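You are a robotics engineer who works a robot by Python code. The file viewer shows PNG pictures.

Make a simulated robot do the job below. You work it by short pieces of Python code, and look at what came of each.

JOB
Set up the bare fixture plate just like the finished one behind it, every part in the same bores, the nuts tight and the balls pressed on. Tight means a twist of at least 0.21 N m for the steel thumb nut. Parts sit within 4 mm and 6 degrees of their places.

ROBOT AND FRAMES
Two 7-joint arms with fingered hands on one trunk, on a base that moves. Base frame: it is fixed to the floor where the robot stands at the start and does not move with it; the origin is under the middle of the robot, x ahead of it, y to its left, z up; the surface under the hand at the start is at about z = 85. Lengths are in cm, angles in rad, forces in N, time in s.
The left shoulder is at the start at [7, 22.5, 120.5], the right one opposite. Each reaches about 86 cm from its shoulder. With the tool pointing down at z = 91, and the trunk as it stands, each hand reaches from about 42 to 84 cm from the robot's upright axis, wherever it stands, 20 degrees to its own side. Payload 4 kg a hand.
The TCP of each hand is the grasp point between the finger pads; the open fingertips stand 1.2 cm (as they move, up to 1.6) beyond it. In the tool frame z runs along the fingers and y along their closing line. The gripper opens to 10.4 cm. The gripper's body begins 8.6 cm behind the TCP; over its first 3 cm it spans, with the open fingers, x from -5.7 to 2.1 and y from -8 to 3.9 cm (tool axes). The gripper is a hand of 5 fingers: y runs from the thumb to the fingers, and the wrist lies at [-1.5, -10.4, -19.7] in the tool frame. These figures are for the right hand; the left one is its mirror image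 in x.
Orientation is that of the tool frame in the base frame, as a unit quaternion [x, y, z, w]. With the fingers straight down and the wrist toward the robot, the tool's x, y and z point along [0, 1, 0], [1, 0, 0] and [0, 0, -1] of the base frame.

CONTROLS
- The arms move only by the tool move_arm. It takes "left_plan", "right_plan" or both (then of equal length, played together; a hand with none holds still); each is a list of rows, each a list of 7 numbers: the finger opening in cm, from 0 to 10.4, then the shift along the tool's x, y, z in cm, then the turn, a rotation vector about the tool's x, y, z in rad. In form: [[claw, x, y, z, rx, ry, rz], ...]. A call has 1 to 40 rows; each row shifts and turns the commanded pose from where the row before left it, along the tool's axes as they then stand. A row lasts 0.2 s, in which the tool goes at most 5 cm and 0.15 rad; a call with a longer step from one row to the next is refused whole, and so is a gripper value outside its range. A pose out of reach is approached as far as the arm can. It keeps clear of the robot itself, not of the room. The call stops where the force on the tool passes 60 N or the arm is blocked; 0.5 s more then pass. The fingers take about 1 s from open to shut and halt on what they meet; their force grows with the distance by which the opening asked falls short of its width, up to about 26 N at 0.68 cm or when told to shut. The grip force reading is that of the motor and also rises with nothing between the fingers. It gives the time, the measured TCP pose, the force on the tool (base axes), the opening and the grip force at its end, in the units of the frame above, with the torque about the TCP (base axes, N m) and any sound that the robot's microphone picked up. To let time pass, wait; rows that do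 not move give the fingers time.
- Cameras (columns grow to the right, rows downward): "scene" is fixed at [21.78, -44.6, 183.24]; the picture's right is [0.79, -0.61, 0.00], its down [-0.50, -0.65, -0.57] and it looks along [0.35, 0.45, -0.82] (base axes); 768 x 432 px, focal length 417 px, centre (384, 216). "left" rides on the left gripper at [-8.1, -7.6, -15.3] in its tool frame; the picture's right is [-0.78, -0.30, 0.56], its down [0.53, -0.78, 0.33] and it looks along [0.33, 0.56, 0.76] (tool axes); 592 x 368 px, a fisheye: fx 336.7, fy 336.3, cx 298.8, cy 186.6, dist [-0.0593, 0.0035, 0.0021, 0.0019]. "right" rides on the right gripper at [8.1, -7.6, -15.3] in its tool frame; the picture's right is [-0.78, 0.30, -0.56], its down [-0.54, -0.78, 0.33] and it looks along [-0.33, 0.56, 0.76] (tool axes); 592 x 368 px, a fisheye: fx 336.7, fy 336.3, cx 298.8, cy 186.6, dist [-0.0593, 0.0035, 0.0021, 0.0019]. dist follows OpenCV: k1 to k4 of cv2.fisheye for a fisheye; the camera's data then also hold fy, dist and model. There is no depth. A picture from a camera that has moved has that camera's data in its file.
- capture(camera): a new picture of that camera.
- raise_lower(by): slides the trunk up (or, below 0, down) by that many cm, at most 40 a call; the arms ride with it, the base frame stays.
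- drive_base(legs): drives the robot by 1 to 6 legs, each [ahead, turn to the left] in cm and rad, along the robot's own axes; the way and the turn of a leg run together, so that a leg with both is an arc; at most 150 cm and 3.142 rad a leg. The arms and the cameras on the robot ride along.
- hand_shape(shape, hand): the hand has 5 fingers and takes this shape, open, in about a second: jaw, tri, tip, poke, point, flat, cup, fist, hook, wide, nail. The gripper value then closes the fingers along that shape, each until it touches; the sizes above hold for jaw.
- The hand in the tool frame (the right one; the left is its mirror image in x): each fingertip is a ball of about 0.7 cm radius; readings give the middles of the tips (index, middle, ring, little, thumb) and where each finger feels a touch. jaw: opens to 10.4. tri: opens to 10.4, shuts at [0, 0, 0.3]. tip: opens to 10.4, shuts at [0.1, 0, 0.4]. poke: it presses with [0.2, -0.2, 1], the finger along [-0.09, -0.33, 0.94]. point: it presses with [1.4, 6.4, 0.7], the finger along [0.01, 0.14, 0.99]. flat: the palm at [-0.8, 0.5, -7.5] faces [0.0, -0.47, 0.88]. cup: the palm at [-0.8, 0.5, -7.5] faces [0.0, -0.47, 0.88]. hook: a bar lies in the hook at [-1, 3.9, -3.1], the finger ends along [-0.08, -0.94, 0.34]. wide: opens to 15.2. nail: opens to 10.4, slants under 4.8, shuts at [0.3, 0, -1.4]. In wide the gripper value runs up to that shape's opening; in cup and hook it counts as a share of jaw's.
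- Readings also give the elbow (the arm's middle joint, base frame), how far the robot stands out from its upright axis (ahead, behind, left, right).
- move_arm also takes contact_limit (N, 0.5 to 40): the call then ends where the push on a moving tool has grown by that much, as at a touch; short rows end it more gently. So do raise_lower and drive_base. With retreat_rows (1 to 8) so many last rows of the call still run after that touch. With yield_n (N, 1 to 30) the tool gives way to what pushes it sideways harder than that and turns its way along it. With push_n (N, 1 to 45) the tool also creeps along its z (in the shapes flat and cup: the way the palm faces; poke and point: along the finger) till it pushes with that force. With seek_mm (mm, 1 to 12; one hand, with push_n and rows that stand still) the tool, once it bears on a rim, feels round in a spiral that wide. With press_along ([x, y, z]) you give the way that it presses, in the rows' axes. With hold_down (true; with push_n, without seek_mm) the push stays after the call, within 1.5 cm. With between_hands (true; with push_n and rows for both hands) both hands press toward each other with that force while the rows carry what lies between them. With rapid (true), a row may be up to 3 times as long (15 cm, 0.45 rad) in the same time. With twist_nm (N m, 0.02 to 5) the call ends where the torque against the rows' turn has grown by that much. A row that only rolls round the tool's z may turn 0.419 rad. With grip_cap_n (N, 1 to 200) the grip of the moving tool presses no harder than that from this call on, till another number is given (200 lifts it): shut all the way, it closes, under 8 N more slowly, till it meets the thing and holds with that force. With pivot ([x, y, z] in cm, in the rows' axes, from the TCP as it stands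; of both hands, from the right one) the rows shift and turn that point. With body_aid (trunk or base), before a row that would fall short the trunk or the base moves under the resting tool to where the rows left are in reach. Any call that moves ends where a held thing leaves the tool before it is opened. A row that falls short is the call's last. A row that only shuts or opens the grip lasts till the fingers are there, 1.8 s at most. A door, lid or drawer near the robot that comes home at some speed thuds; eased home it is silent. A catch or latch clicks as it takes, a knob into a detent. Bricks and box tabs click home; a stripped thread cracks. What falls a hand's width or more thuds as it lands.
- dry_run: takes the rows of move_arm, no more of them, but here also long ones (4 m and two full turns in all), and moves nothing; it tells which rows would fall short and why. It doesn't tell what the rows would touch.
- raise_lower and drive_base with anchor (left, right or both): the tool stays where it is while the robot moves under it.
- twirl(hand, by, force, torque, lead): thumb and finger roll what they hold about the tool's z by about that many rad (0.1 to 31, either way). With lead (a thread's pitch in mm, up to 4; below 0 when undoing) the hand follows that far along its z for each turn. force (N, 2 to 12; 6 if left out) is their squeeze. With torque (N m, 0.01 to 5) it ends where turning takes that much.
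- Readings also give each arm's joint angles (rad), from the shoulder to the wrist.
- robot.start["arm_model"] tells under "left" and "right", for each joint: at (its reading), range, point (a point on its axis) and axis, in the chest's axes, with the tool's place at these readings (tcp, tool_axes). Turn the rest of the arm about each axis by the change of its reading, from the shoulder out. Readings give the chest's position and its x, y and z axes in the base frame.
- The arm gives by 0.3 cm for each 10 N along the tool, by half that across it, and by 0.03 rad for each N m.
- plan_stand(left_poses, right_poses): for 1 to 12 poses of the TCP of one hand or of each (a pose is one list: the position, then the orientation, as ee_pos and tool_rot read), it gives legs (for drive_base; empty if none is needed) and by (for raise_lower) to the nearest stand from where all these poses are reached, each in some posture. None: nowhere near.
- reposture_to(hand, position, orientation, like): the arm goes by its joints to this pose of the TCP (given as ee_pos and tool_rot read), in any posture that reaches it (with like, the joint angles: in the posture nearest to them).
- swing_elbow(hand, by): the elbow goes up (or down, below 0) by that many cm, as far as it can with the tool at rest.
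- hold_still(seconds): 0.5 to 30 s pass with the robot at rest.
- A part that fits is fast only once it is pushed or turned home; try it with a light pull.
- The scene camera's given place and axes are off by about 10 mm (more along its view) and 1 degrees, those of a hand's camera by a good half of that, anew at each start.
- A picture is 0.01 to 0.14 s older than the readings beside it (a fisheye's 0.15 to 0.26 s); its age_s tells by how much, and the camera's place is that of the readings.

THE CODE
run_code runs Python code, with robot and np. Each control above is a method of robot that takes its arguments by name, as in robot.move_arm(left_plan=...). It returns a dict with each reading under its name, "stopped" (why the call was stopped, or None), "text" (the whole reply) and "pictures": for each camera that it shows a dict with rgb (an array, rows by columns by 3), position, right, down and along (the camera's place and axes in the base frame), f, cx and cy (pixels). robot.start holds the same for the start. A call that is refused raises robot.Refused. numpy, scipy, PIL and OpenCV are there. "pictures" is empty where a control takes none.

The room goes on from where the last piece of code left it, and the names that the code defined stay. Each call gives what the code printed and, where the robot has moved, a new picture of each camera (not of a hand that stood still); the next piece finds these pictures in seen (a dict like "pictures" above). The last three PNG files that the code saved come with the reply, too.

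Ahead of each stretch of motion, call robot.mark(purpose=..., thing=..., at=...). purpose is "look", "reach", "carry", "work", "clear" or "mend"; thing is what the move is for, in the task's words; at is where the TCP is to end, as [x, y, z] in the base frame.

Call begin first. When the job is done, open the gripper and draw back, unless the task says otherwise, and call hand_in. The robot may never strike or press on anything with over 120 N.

Request:
begin()

```text
The code runs in /workdir/runs/start0.
clock: 0.0
left_ee_pos: [57.38, 18.82, 116.07]
left_tool_rot: [0.708, 0.707, 0.0, 0.0]
left_ft_force: [-0.4, 0.5, 0.5]
left_moment: [0.0, 0.01, -0.02]
left_opening: 10.37
left_gripper_force: 0.0
left_shape: jaw
left_fingertips: [[-0.68, 5.82, 0.25], [1.08, 5.85, 0.38], [2.86, 5.97, 0.0], [4.29, 5.69, -1.9], [0.04, -5.94, 0.18]]
left_joint angles: [1.321, 0.593, -0.714, 1.806, 0.901, -1.911, 0.773]
left_elbow: [34.74, 39.72, 115.05]
right_ee_pos: [46.24, -25.56, 119.48]
right_tool_rot: [0.707, 0.707, 0.0, 0.0]
right_ft_force: [-0.2, -0.3, 0.1]
right_moment: [0.04, 0.03, 0.01]
right_opening: 10.34
right_gripper_force: 0.1
right_shape: jaw
right_fingertips: [[0.59, 5.86, 0.32], [-1.02, 5.87, 0.43], [-2.7, 5.87, 0.03], [-4.27, 5.71, -1.85], [0.0, -5.85, 0.26]]
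right_joint angles: [-0.162, 2.265, 0.531, 2.128, 1.796, -1.005, 0.937]
right_elbow: [12.1, -47.13, 141.77]
trunk travel left (down, up): [-70.0, 24.0]
robot x, y, heading: [0.07, -0.02, -0.001]
stands out: [65.0, 27.0, 47.8, 55.3]
chest position: [-0.06, -0.02, 120.52]
chest axes: [[1.0, 0.0, -0.0002], [0.0, 1.0, 0.0], [0.0002, 0.0, 1.0]]
at 0 s; pictures: scene, right, left
```

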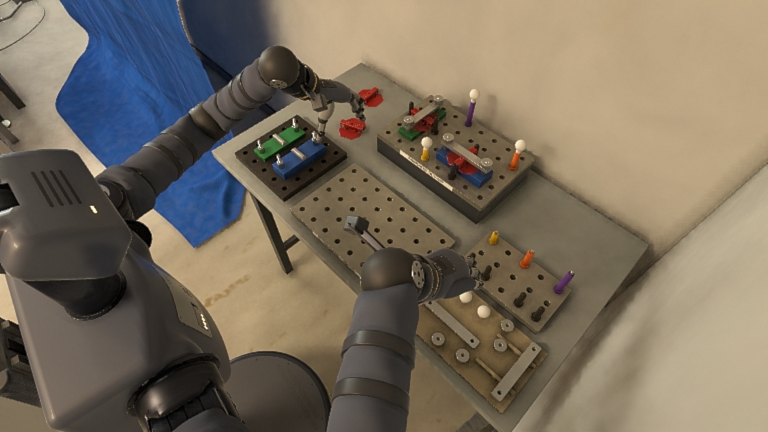

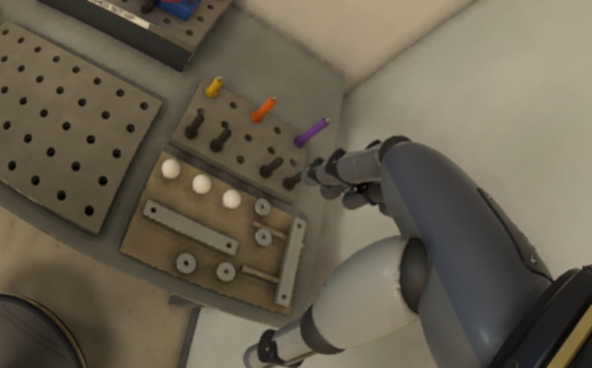

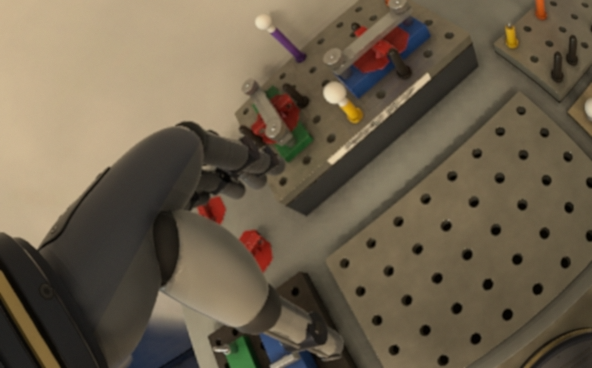

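```python
import numpy as np, cv2, json
from PIL import Image
print(robot.start.keys())
for k,p in robot.start['pictures'].items():
    print(k,{a:(b if a!='rgb' else b.shape) for a,b in p.items()})
print(robot.start['arm_model'])
def crop(p,box,s,name):
    im=Image.fromarray(p['rgb'] if isinstance(p,dict) else p).crop(box)
    im=im.resize((int(im.width*s),int(im.height*s)),Image.LANCZOS); im.save(name); return im
P0=robot.start['pictures']
crop(P0['scene'],(360,70,560,230),6,'a.png')
crop(P0['scene'],(220,70,420,230),6,'b.png')
crop(P0['scene'],(400,210,600,420),5,'c.png')
```

```text
dict_keys(['stopped', 'text', 'clock', 'left_ee_pos', 'left_tool_rot', 'left_ft_force', 'left_moment', 'left_opening', 'left_gripper_force', 'left_shape', 'left_fingertips', 'left_joint angles', 'left_elbow', 'right_ee_pos', 'right_tool_rot', 'right_ft_force', 'right_moment', 'right_opening', 'right_gripper_force', 'right_shape', 'right_fingertips', 'right_joint angles', 'right_elbow', 'trunk travel left (down, up)', 'robot x, y, heading', 'stands out', 'chest position', 'chest axes', 'pictures', 'arm_model'])
scene {'position': array([ 21.78, -44.6 , 183.24]), 'right': array([ 0.794 , -0.6079,  0.    ]), 'down': array([-0.4985, -0.6513, -0.5721]), 'along': array([ 0.3478,  0.4543, -0.8202]), 'f': 417.1, 'cx': 384.0, 'cy': 216.0, 'age_s': 0.031, 'rgb': (432, 768, 3)}
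right {'position': array([ 38.64, -17.39, 134.76]), 'right': array([ 0.2958, -0.7758,  0.5573]), 'down': array([-0.7772, -0.5347, -0.3318]), 'along': array([ 0.5555, -0.3349, -0.7612]), 'f': 336.7, 'cx': 298.8, 'cy': 186.6, 'fy': 336.3, 'dist': array([-0.0593,  0.0035,  0.0021,  0.0019]), 'model': 'fisheye', 'age_s': 0.237, 'rgb': (368, 592, 3)}
left {'position': array([ 49.73,  10.67, 131.43]), 'right': array([-0.2963, -0.7757, -0.5572]), 'down': array([-0.7764,  0.5354, -0.3324]), 'along': array([ 0.5562,  0.3341, -0.7609]), 'f': 336.7, 'cx': 298.8, 'cy': 186.6, 'fy': 336.3, 'dist': array([-0.0593,  0.0035,  0.0021,  0.0019]), 'model': 'fisheye', 'age_s': 0.196, 'rgb': (368, 592, 3)}
{'left': {'at': [1.32156, 0.59324, -0.71332, 1.80711, 0.90146, -1.91131, 0.77318], 'range': [[-1.15192, 2.96706], [-0.40143, 2.56563], [-2.56563, 2.56563], [0.03491, 2.51327], [-2.86234, 2.86234], [-2.00713, 2.00713], [-3.00197, 3.00197]], 'point': [[6.98, 15.5, 0.01], [6.98, 22.5, 0.01], [14.93, 28.04, -2.02], [34.58, 39.87, -5.45], [39.74, 34.17, 1.13], [46.86, 20.29, 15.31], [50.17, 20.29, 10.92]], 'axis': [[0.0, -1.0, 0.0], [0.2464, 0.0, 0.9692], [-0.8036, -0.5591, 0.2043], [0.2485, -0.627, -0.7383], [-0.3377, 0.6583, -0.6727], [-0.5578, -0.7157, -0.4204], [-0.6019, 0.0001, 0.7986]], 'slides': [False, False, False, False, False, False, False], 'tcp': [57.31, 18.79, -4.42], 'tool_axes': [[0.0, 1.0, 0.0], [1.0, 0.0, 0.0001], [0.0001, 0.0, -1.0]]}, 'right': {'at': [-0.16162, 2.26561, 0.52988, 2.12808, 1.79542, -1.00601, 0.93724], 'range': [[-1.15192, 2.96706], [-0.40143, 2.56563], [-2.56563, 2.56563], [0.03491, 2.51327], [-2.86234, 2.86234], [-2.00713, 2.00713], [-3.00197, 3.00197]], 'point': [[6.98, -15.5, 0.01], [6.98, -22.5, 0.01], [8.0, -30.1, 6.27], [12.2, -47.2, 21.35], [20.5, -41.4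, 21.43], [35.71, -27.05, 18.76], [39.02, -27.05, 14.36]], 'axis': [[0.0, -1.0, 0.0], [-0.987, 0.0, 0.1607], [0.1029, -0.7681, 0.632], [-0.3923, 0.5525, 0.7354], [0.7214, 0.6809, -0.1267], [0.6437, -0.5917, 0.4852], [0.6018, -0.0002, -0.7986]], 'slides': [False, False, False, False, False, False, False], 'tcp': [46.15, -25.56, -0.97], 'tool_axes': [[-0.0001, 1.0, -0.0003], [1.0, 0.0001, 0.0], [0.0, -0.0003, -1.0]]}}
at 0 s; pictures: a.png, b.png, c.png
```

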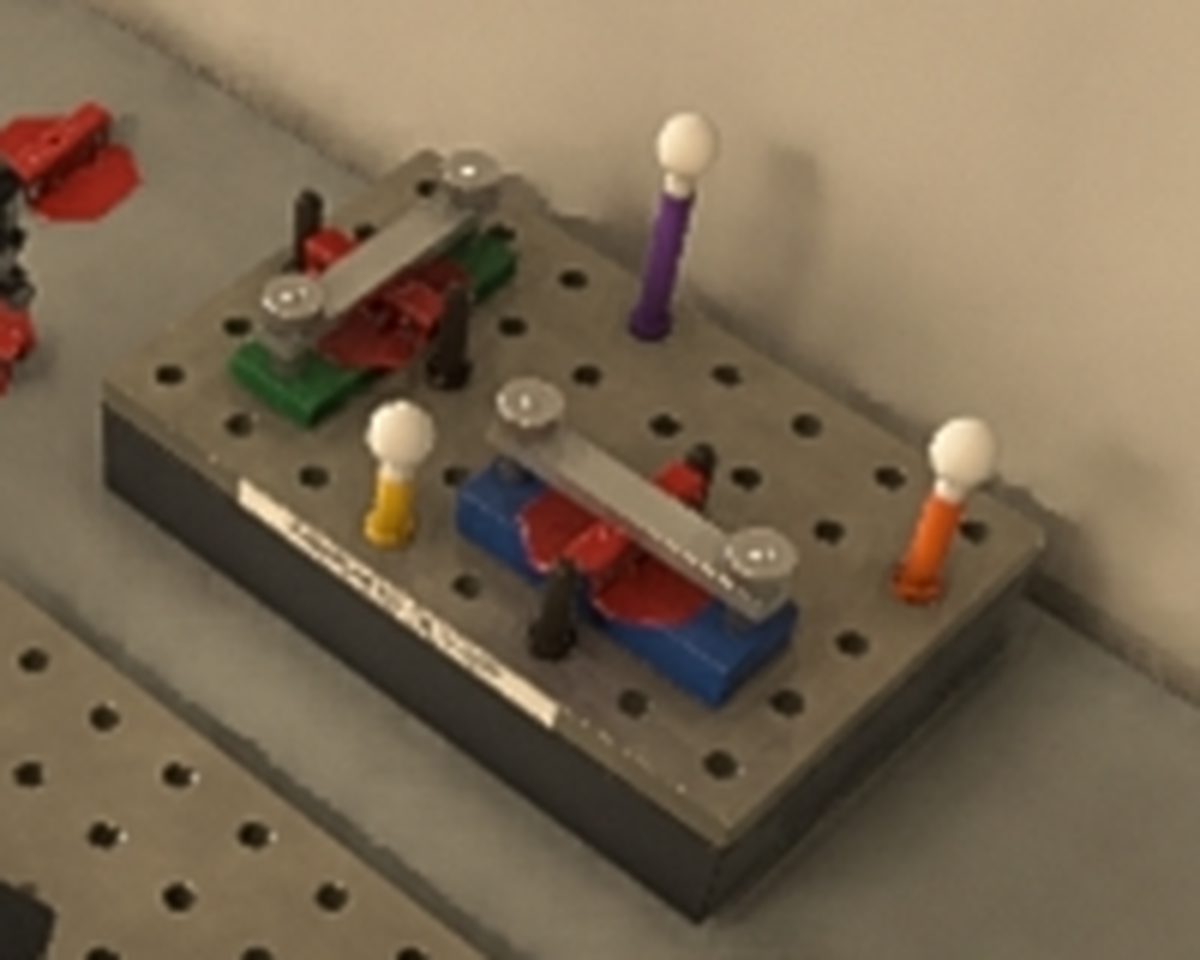

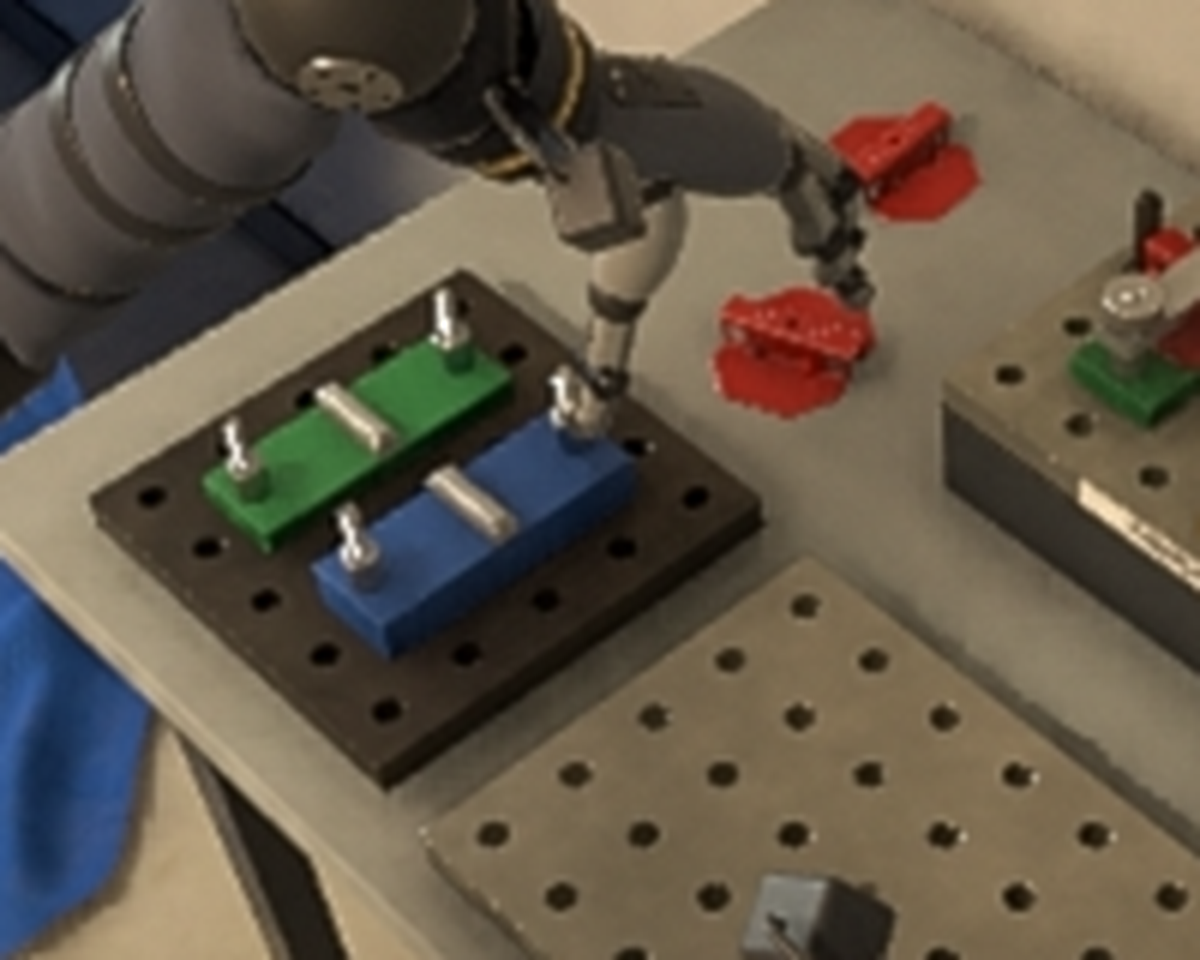

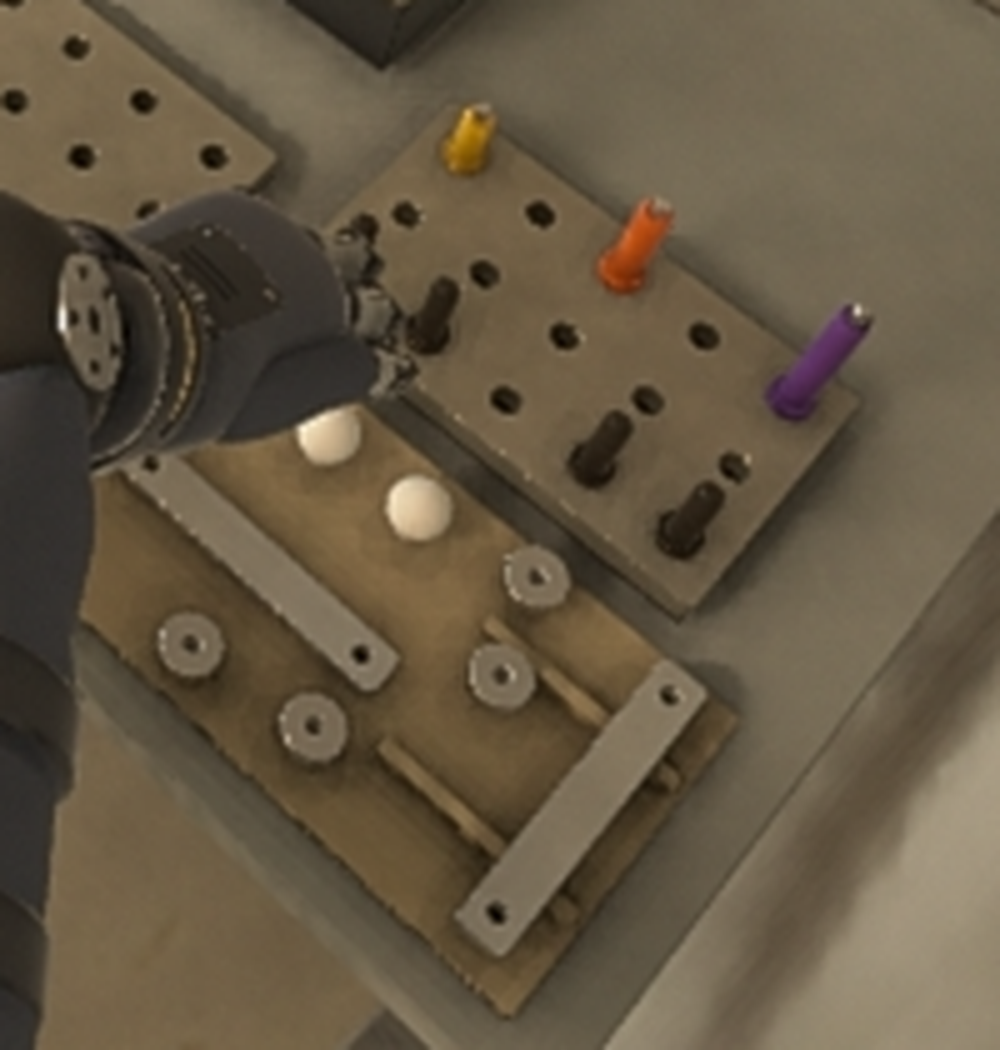

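```python
crop(P0['left'],(210,0,510,230),4,'a.png')
crop(P0['right'],(100,60,360,330),4,'b.png')
crop(P0['left'],(170,170,400,368),4,'c.png')
```

```text
at 0 s; pictures: a.png, b.png, c.png
```

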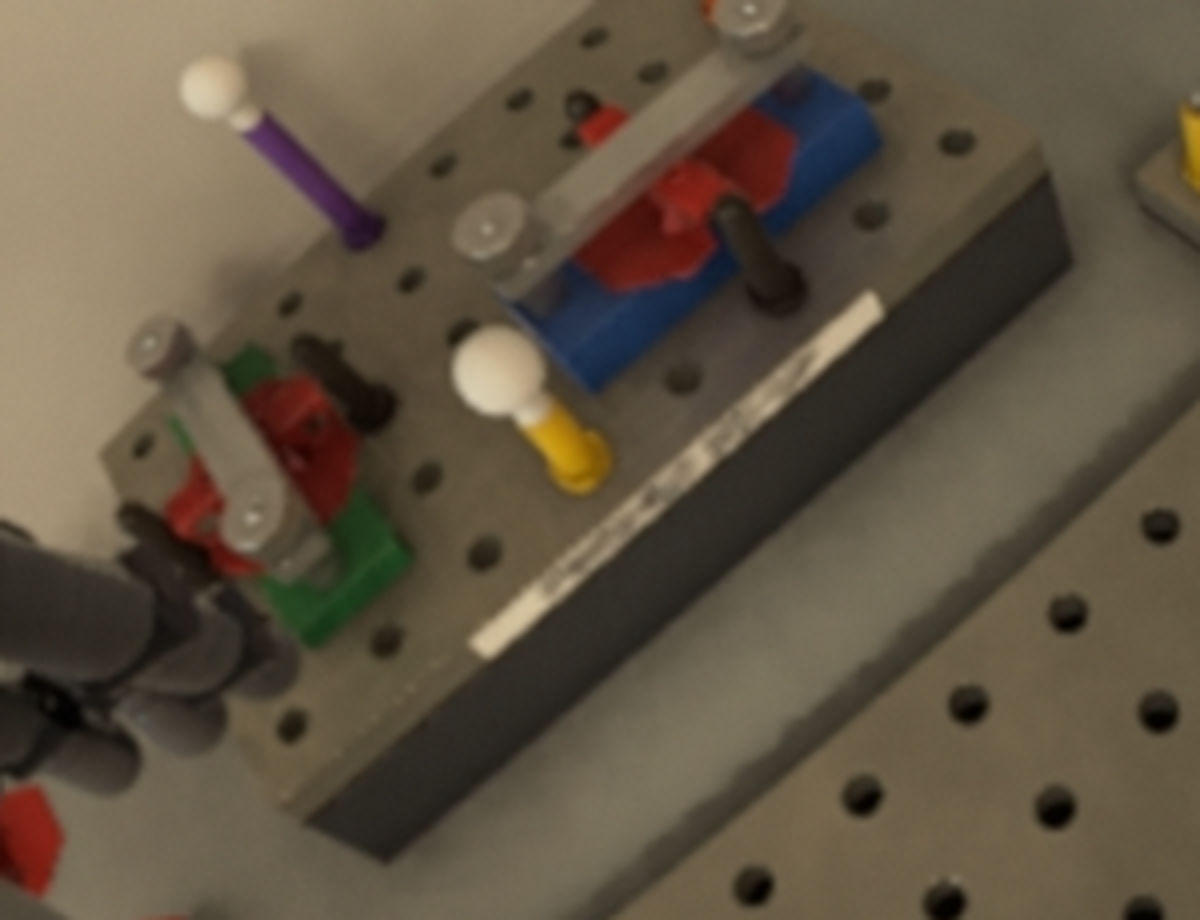

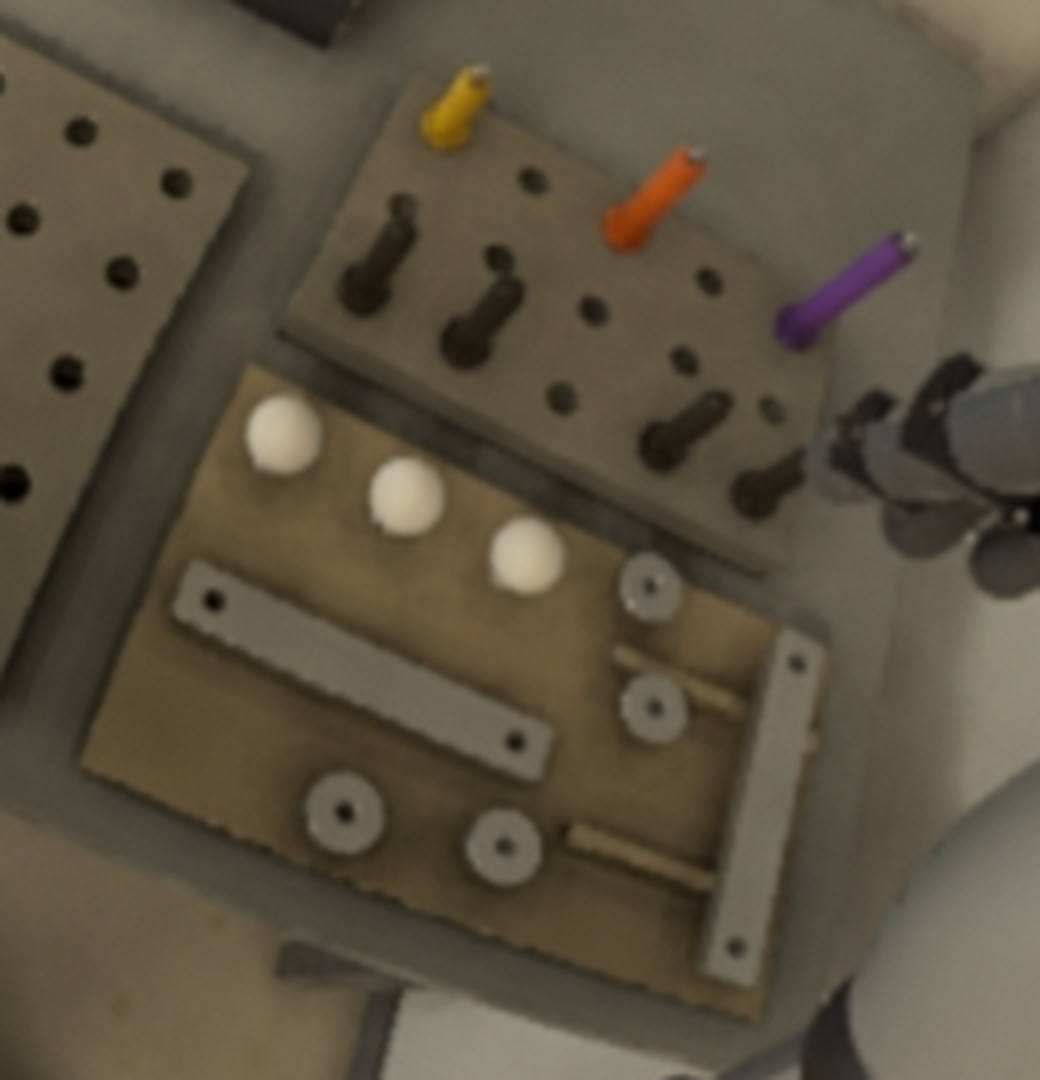

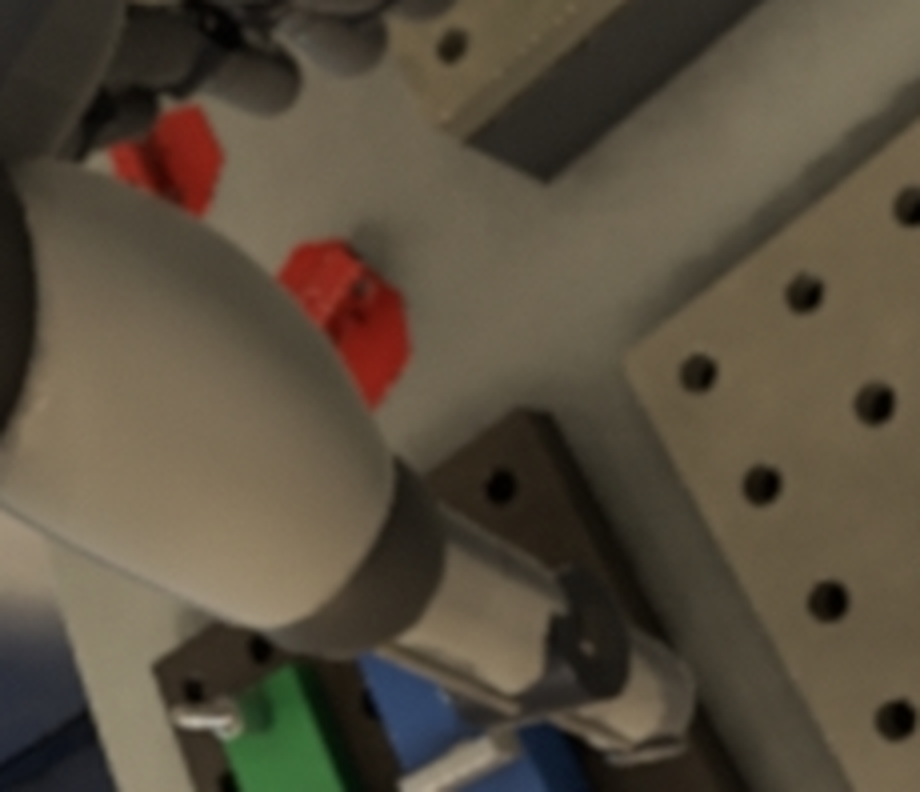

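```python
from scipy.spatial.transform import Rotation as Rot
from scipy.optimize import least_squares
from scipy import ndimage as ndi
np.set_printoptions(precision=3,suppress=True,linewidth=160)
def camR(p):
    M=np.array([p['right'],p['down'],p['along']],float).T
    u,s,vt=np.linalg.svd(M); return u@vt
def proj(p,X,R=None,t=None):
    X=np.atleast_2d(np.array(X,float))
    R=camR(p) if R is None else R; t=np.array(p['position']) if t is None else t
    c=(X-t)@R
    if p.get('model')=='fisheye':
        r=np.hypot(c[:,0],c[:,1]); th=np.arctan2(r,c[:,2]); k=p['dist']
        td=th*(1+k[0]*th**2+k[1]*th**4+k[2]*th**6+k[3]*th**8)
        s=td/np.maximum(r,1e-9)
        return np.c_[p['f']*c[:,0]*s+p['cx'],p['fy']*c[:,1]*s+p['cy']]
    return np.c_[p['f']*c[:,0]/c[:,2]+p['cx'],p['f']*c[:,1]/c[:,2]+p['cy']]
def ray(p,uv):
    uv=np.atleast_2d(np.array(uv,float))
    x=(uv[:,0]-p['cx'])/p['f']; y=(uv[:,1]-p['cy'])/p.get('fy',p['f'])
    if p.get('model')=='fisheye':
        td=np.hypot(x,y); th=td.copy(); k=p['dist']
        for _ in range(30): th=td/(1+k[0]*th**2+k[1]*th**4+k[2]*th**6+k[3]*th**8)
        s=np.sin(th)/np.maximum(td,1e-9); d=np.c_[x*s,y*s,np.cos(th)]
    else:
        d=np.c_[x,y,np.ones_like(x)]; d/=np.linalg.norm(d,axis=1)[:,None]
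    return d@camR(p).T
def onz(p,uv,z):
    d=ray(p,uv); t=np.array(p['position']); return t+d*((z-t[2])/d[:,2])[:,None]
def tri(obs):
    A=np.zeros((3,3));b=np.zeros(3)
    for p,uv in obs:
        d=ray(p,uv)[0]; M=np.eye(3)-np.outer(d,d); A+=M; b+=M@np.array(p['position'])
    X=np.linalg.solve(A,b); return X,[ (proj(p,X)[0]-np.array(uv)).round(1).tolist() for p,uv in obs]
def ortho(p,x0,x1,y0,y1,z,s=20,grid=5,name=None):
    # picture: up = +x, left = +y
    W=int((y1-y0)*s);H=int((x1-x0)*s)
    yy=y1-(np.arange(W)+.5)/s; xx=x1-(np.arange(H)+.5)/s
    Y,X=np.meshgrid(yy,xx)
    uv=proj(p,np.c_[X.ravel(),Y.ravel(),np.full(X.size,z)]).astype(np.float32)
    im=cv2.remap(p['rgb'],uv[:,0].reshape(H,W),uv[:,1].reshape(H,W),cv2.INTER_CUBIC)
    if grid:
        for x in np.arange(np.ceil(x0/grid)*grid,x1,grid):
            r=int((x1-x)*s); cv2.line(im,(0,r),(12,r),(0,255,255),1); cv2.putText(im,'%g'%x,(14,r+4),0,0.45,(0,255,255),1)
        for y in np.arange(np.ceil(y0/grid)*grid,y1,grid):
            c=int((y1-y)*s); cv2.line(im,(c,0),(c,12),(0,255,255),1); cv2.putText(im,'%g'%y,(c-8,26),0,0.45,(0,255,255),1)
    if name: Image.fromarray(im).save(name)
    return im
ortho(P0['scene'],30,95,-55,55,86.5,s=13,name='a.png')
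ortho(P0['left'],30,95,-55,55,86.5,s=13,name='b.png')
ortho(P0['right'],30,95,-55,55,86.5,s=13,name='c.png')
r=robot.capture(camera='scene'); print(r.keys()); 
print(np.abs(r['pictures']['scene']['rgb'].astype(int)-P0['scene']['rgb']).mean())
```

```text
dict_keys(['stopped', 'text', 'taken', 'pictures'])
0.8001141332304527
at 0 s; pictures: a.png, b.png, c.png
```

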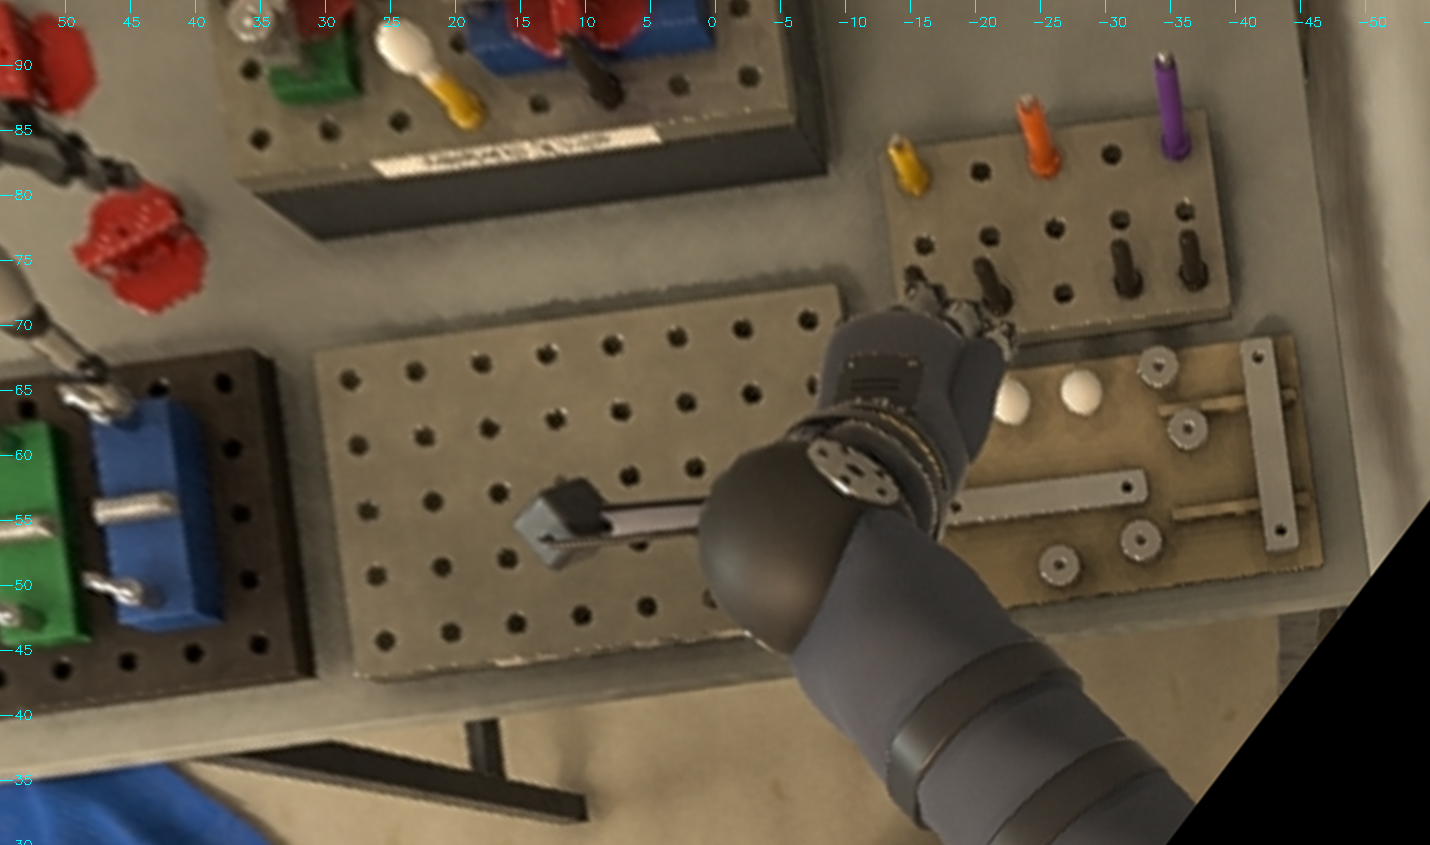

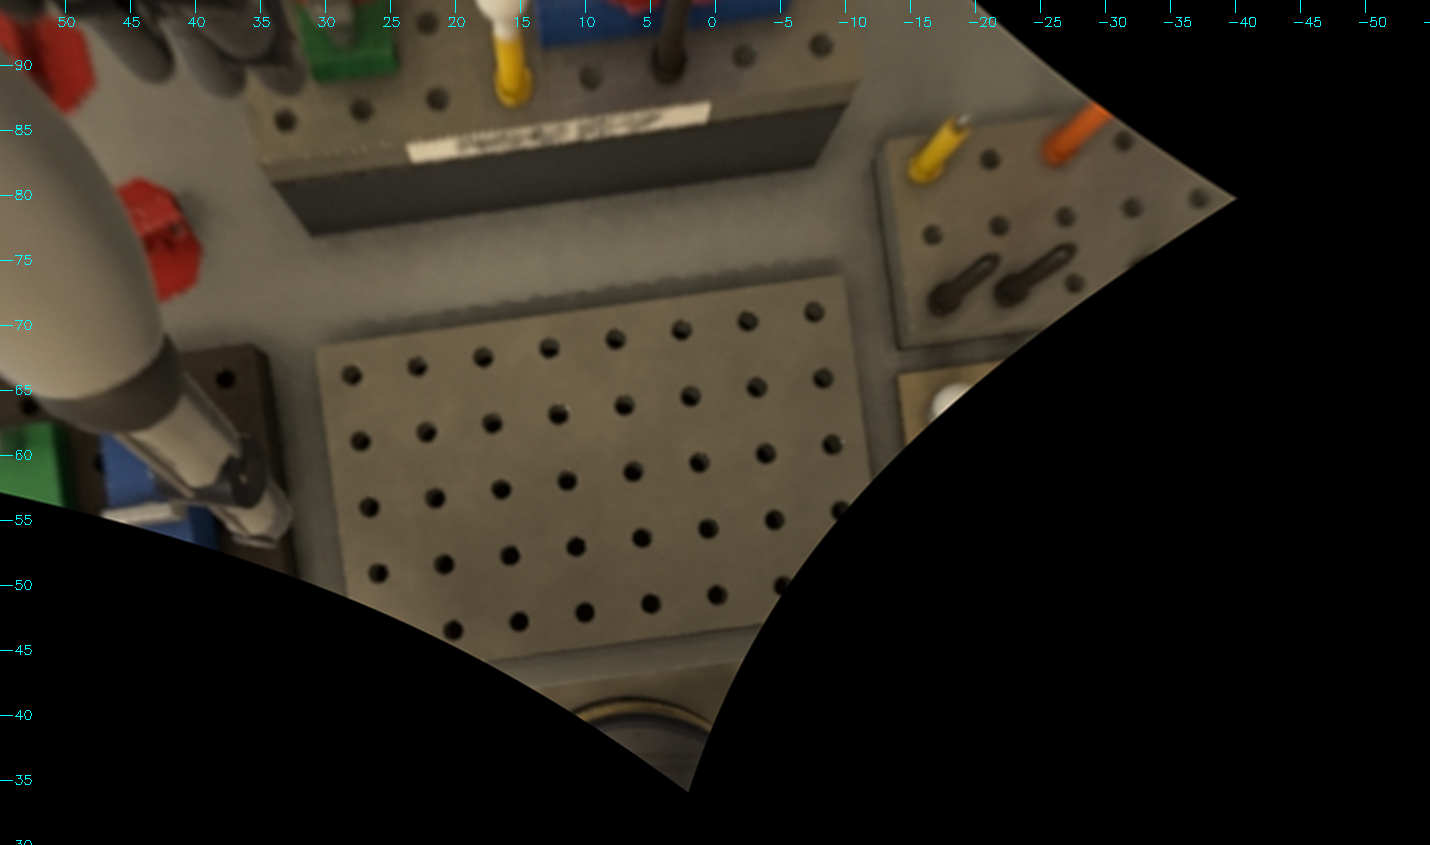

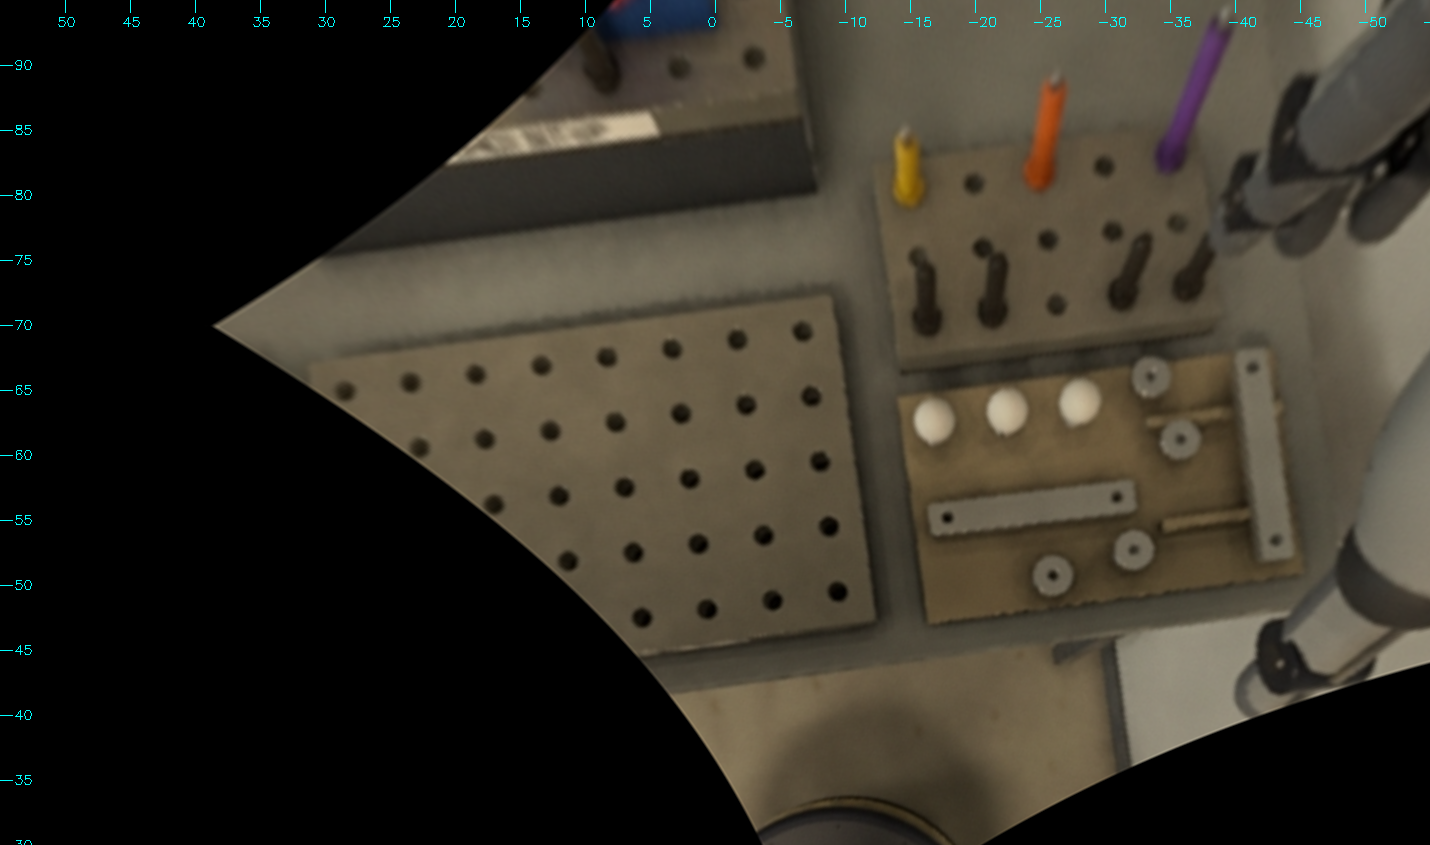

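```python
def Rz(a): return Rot.from_euler('z',a).as_matrix()
def gpt(g,i,j,dz=0):  # g=[x,y,z,yaw]; i along own x (away), j along own -y (to the right)
    return np.array(g[:3])+Rz(g[3])@np.array([5.0*i,-5.0*j,dz])
def holefit(p,X,rad=1.3,s=20,dbg=None):
    # centre of a dark bore near X on plane z=X[2]
    X=np.array(X,float)
    for it in range(3):
        n=int(2*rad*s); a=(np.arange(n)+.5)/s-rad
        DX,DY=np.meshgrid(a,a,indexing='ij')
        uv=proj(p,np.c_[X[0]+DX.ravel(),X[1]+DY.ravel(),np.full(n*n,X[2])]).astype(np.float32)
        H,W=p['rgb'].shape[:2]
        if uv[:,0].min()<0 or uv[:,1].min()<0 or uv[:,0].max()>W-1 or uv[:,1].max()>H-1: return None
        g=cv2.remap(p['rgb'].astype(np.float32).mean(2),uv[:,0].reshape(n,n),uv[:,1].reshape(n,n),cv2.INTER_CUBIC)
        rr=np.hypot(DX,DY); ring=g[(rr>rad*0.88)&(rr<rad*1.05)]
        bg=np.median(ring); 
        w=np.clip((bg*0.9-g)/(bg*0.15),0,1)*(rr<rad)
        if w.sum()<10: return None
        X[0]+=(w*DX).sum()/w.sum(); X[1]+=(w*DY).sum()/w.sum()
    area=w.sum()/s/s; 
    return X,proj(p,X)[0],2*np.sqrt(area/np.pi),ring.std()/bg
g0=[45.6,25.4,86.5,np.radians(7.4)]
init={'scene':[45.7,25.4,86.5,np.radians(7.4)],'left':[45.9,25.3,86.5,np.radians(7.8)],'right':[44.9,25.4,86.5,np.radians(7.5)]}
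for k in P0:
    for i in range(5):
        out=[]
        for j in range(8):
            h=holefit(P0[k],gpt(init[k],i,j))
            out.append('-' if h is None else '%.2f,%.2f d%.2f s%.2f'%(h[0][0],h[0][1],h[2],h[3]))
        print(k,i,' | '.join(out))
ortho(P0['scene'],72,112,-12,40,92.5,s=22,name='a.png')
ortho(P0['left'],72,112,-12,40,92.5,s=22,name='b.png')
ortho(P0['scene'],35,105,25,75,86.5,s=16,name='c.png')
```

```text
scene 0 45.66,25.36 d1.70 s0.02 | 46.34,20.29 d1.71 s0.03 | 46.97,15.27 d1.72 s0.02 | 47.64,10.25 d1.71 s0.03 | 48.33,5.23 d1.70 s0.02 | 48.81,0.47 d1.19 s0.03 | - | 51.17,-8.72 d1.69 s0.21
scene 1 50.66,26.01 d1.71 s0.02 | 51.33,20.99 d1.67 s0.03 | 52.00,15.95 d1.74 s0.04 | 52.45,11.07 d1.43 s0.18 | 53.34,5.85 d1.83 s0.24 | 54.31,1.43 d1.38 s0.24 | - | 54.52,-10.32 d1.57 s0.27
scene 2 55.64,26.71 d1.71 s0.02 | 56.37,21.69 d1.72 s0.03 | 57.00,16.62 d1.68 s0.04 | 56.82,11.22 d0.61 s0.34 | 58.33,6.54 d1.71 s0.02 | 58.96,1.53 d1.70 s0.04 | 59.81,-5.56 d0.20 s0.41 | 59.35,-7.14 d0.53 s0.62
scene 3 60.72,27.43 d1.72 s0.02 | 61.34,22.32 d1.71 s0.03 | 61.99,17.36 d1.67 s0.02 | 62.62,12.26 d1.65 s0.05 | 63.31,7.22 d1.66 s0.03 | 64.01,2.19 d1.69 s0.02 | 64.65,-2.81 d1.66 s0.03 | 65.16,-8.30 d1.54 s0.22
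scene 4 65.73,28.12 d1.71 s0.05 | 66.41,23.03 d1.69 s0.02 | 66.97,17.94 d1.65 s0.03 | 67.65,12.94 d1.59 s0.04 | 68.37,7.91 d1.69 s0.03 | 68.99,2.89 d1.66 s0.03 | 69.65,-2.16 d1.68 s0.02 | 70.33,-7.18 d1.69 s0.02
right 0 - | - | - | - | 47.47,5.60 d1.72 s0.02 | 48.09,0.59 d1.72 s0.03 | 48.80,-4.44 d1.70 s0.02 | 49.46,-9.45 d1.72 s0.02
right 1 - | - | - | - | 52.46,6.26 d1.75 s0.02 | 53.13,1.26 d1.73 s0.02 | 53.78,-3.77 d1.73 s0.03 | 54.45,-8.78 d1.73 s0.03
right 2 - | - | - | 56.81,12.00 d1.71 s0.02 | 57.48,6.94 d1.71 s0.01 | 58.12,1.92 d1.72 s0.04 | 58.82,-3.07 d1.72 s0.01 | 59.45,-8.09 d1.73 s0.03
right 3 - | - | 61.17,17.70 d1.71 s0.02 | 61.82,12.66 d1.72 s0.02 | 62.48,7.62 d1.73 s0.02 | 63.16,2.61 d1.74 s0.01 | 63.83,-2.39 d1.73 s0.02 | 64.46,-7.40 d1.72 s0.02
right 4 - | 65.54,23.41 d1.72 s0.01 | 66.16,18.39 d1.68 s0.02 | 66.84,13.32 d1.68 s0.03 | 67.49,8.30 d1.71 s0.02 | 68.10,3.29 d1.68 s0.03 | 68.84,-1.71 d1.73 s0.01 | 69.47,-6.74 d1.72 s0.01
left 0 - | - | 47.16,15.07 d1.71 s0.02 | 47.87,10.01 d1.72 s0.01 | 48.54,4.92 d1.72 s0.02 | 49.20,-0.17 d1.73 s0.02 | - | -
left 1 50.89,25.87 d1.73 s0.03 | 51.56,20.81 d1.75 s0.03 | 52.24,15.77 d1.73 s0.02 | 52.92,10.67 d1.69 s0.03 | 53.59,5.61 d1.70 s0.02 | 54.29,0.52 d1.72 s0.01 | 54.98,-4.59 d1.72 s0.03 | -
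left 2 55.95,26.57 d1.75 s0.02 | 56.66,21.52 d1.77 s0.03 | 57.31,16.43 d1.71 s0.03 | 57.99,11.38 d1.70 s0.02 | 58.69,6.28 d1.74 s0.01 | 59.37,1.20 d1.71 s0.03 | 60.08,-3.90 d1.76 s0.02 | 60.75,-9.00 d1.74 s0.02
left 3 61.03,27.26 d1.75 s0.01 | 61.72,22.19 d1.75 s0.02 | 62.40,17.13 d1.75 s0.01 | 63.06,12.07 d1.73 s0.03 | 63.79,6.95 d1.73 s0.02 | 64.48,1.88 d1.74 s0.01 | 65.17,-3.21 d1.75 s0.02 | 65.86,-8.32 d1.75 s0.01
left 4 66.10,27.96 d1.74 s0.04 | 66.77,22.91 d1.70 s0.01 | 67.48,17.83 d1.74 s0.02 | 68.19,12.72 d1.74 s0.03 | 68.86,7.66 d1.74 s0.02 | 69.56,2.57 d1.74 s0.02 | 70.25,-2.50 d1.74 s0.01 | 70.97,-7.62 d1.74 s0.02
at 0 s; pictures: a.png, b.png, c.png
```

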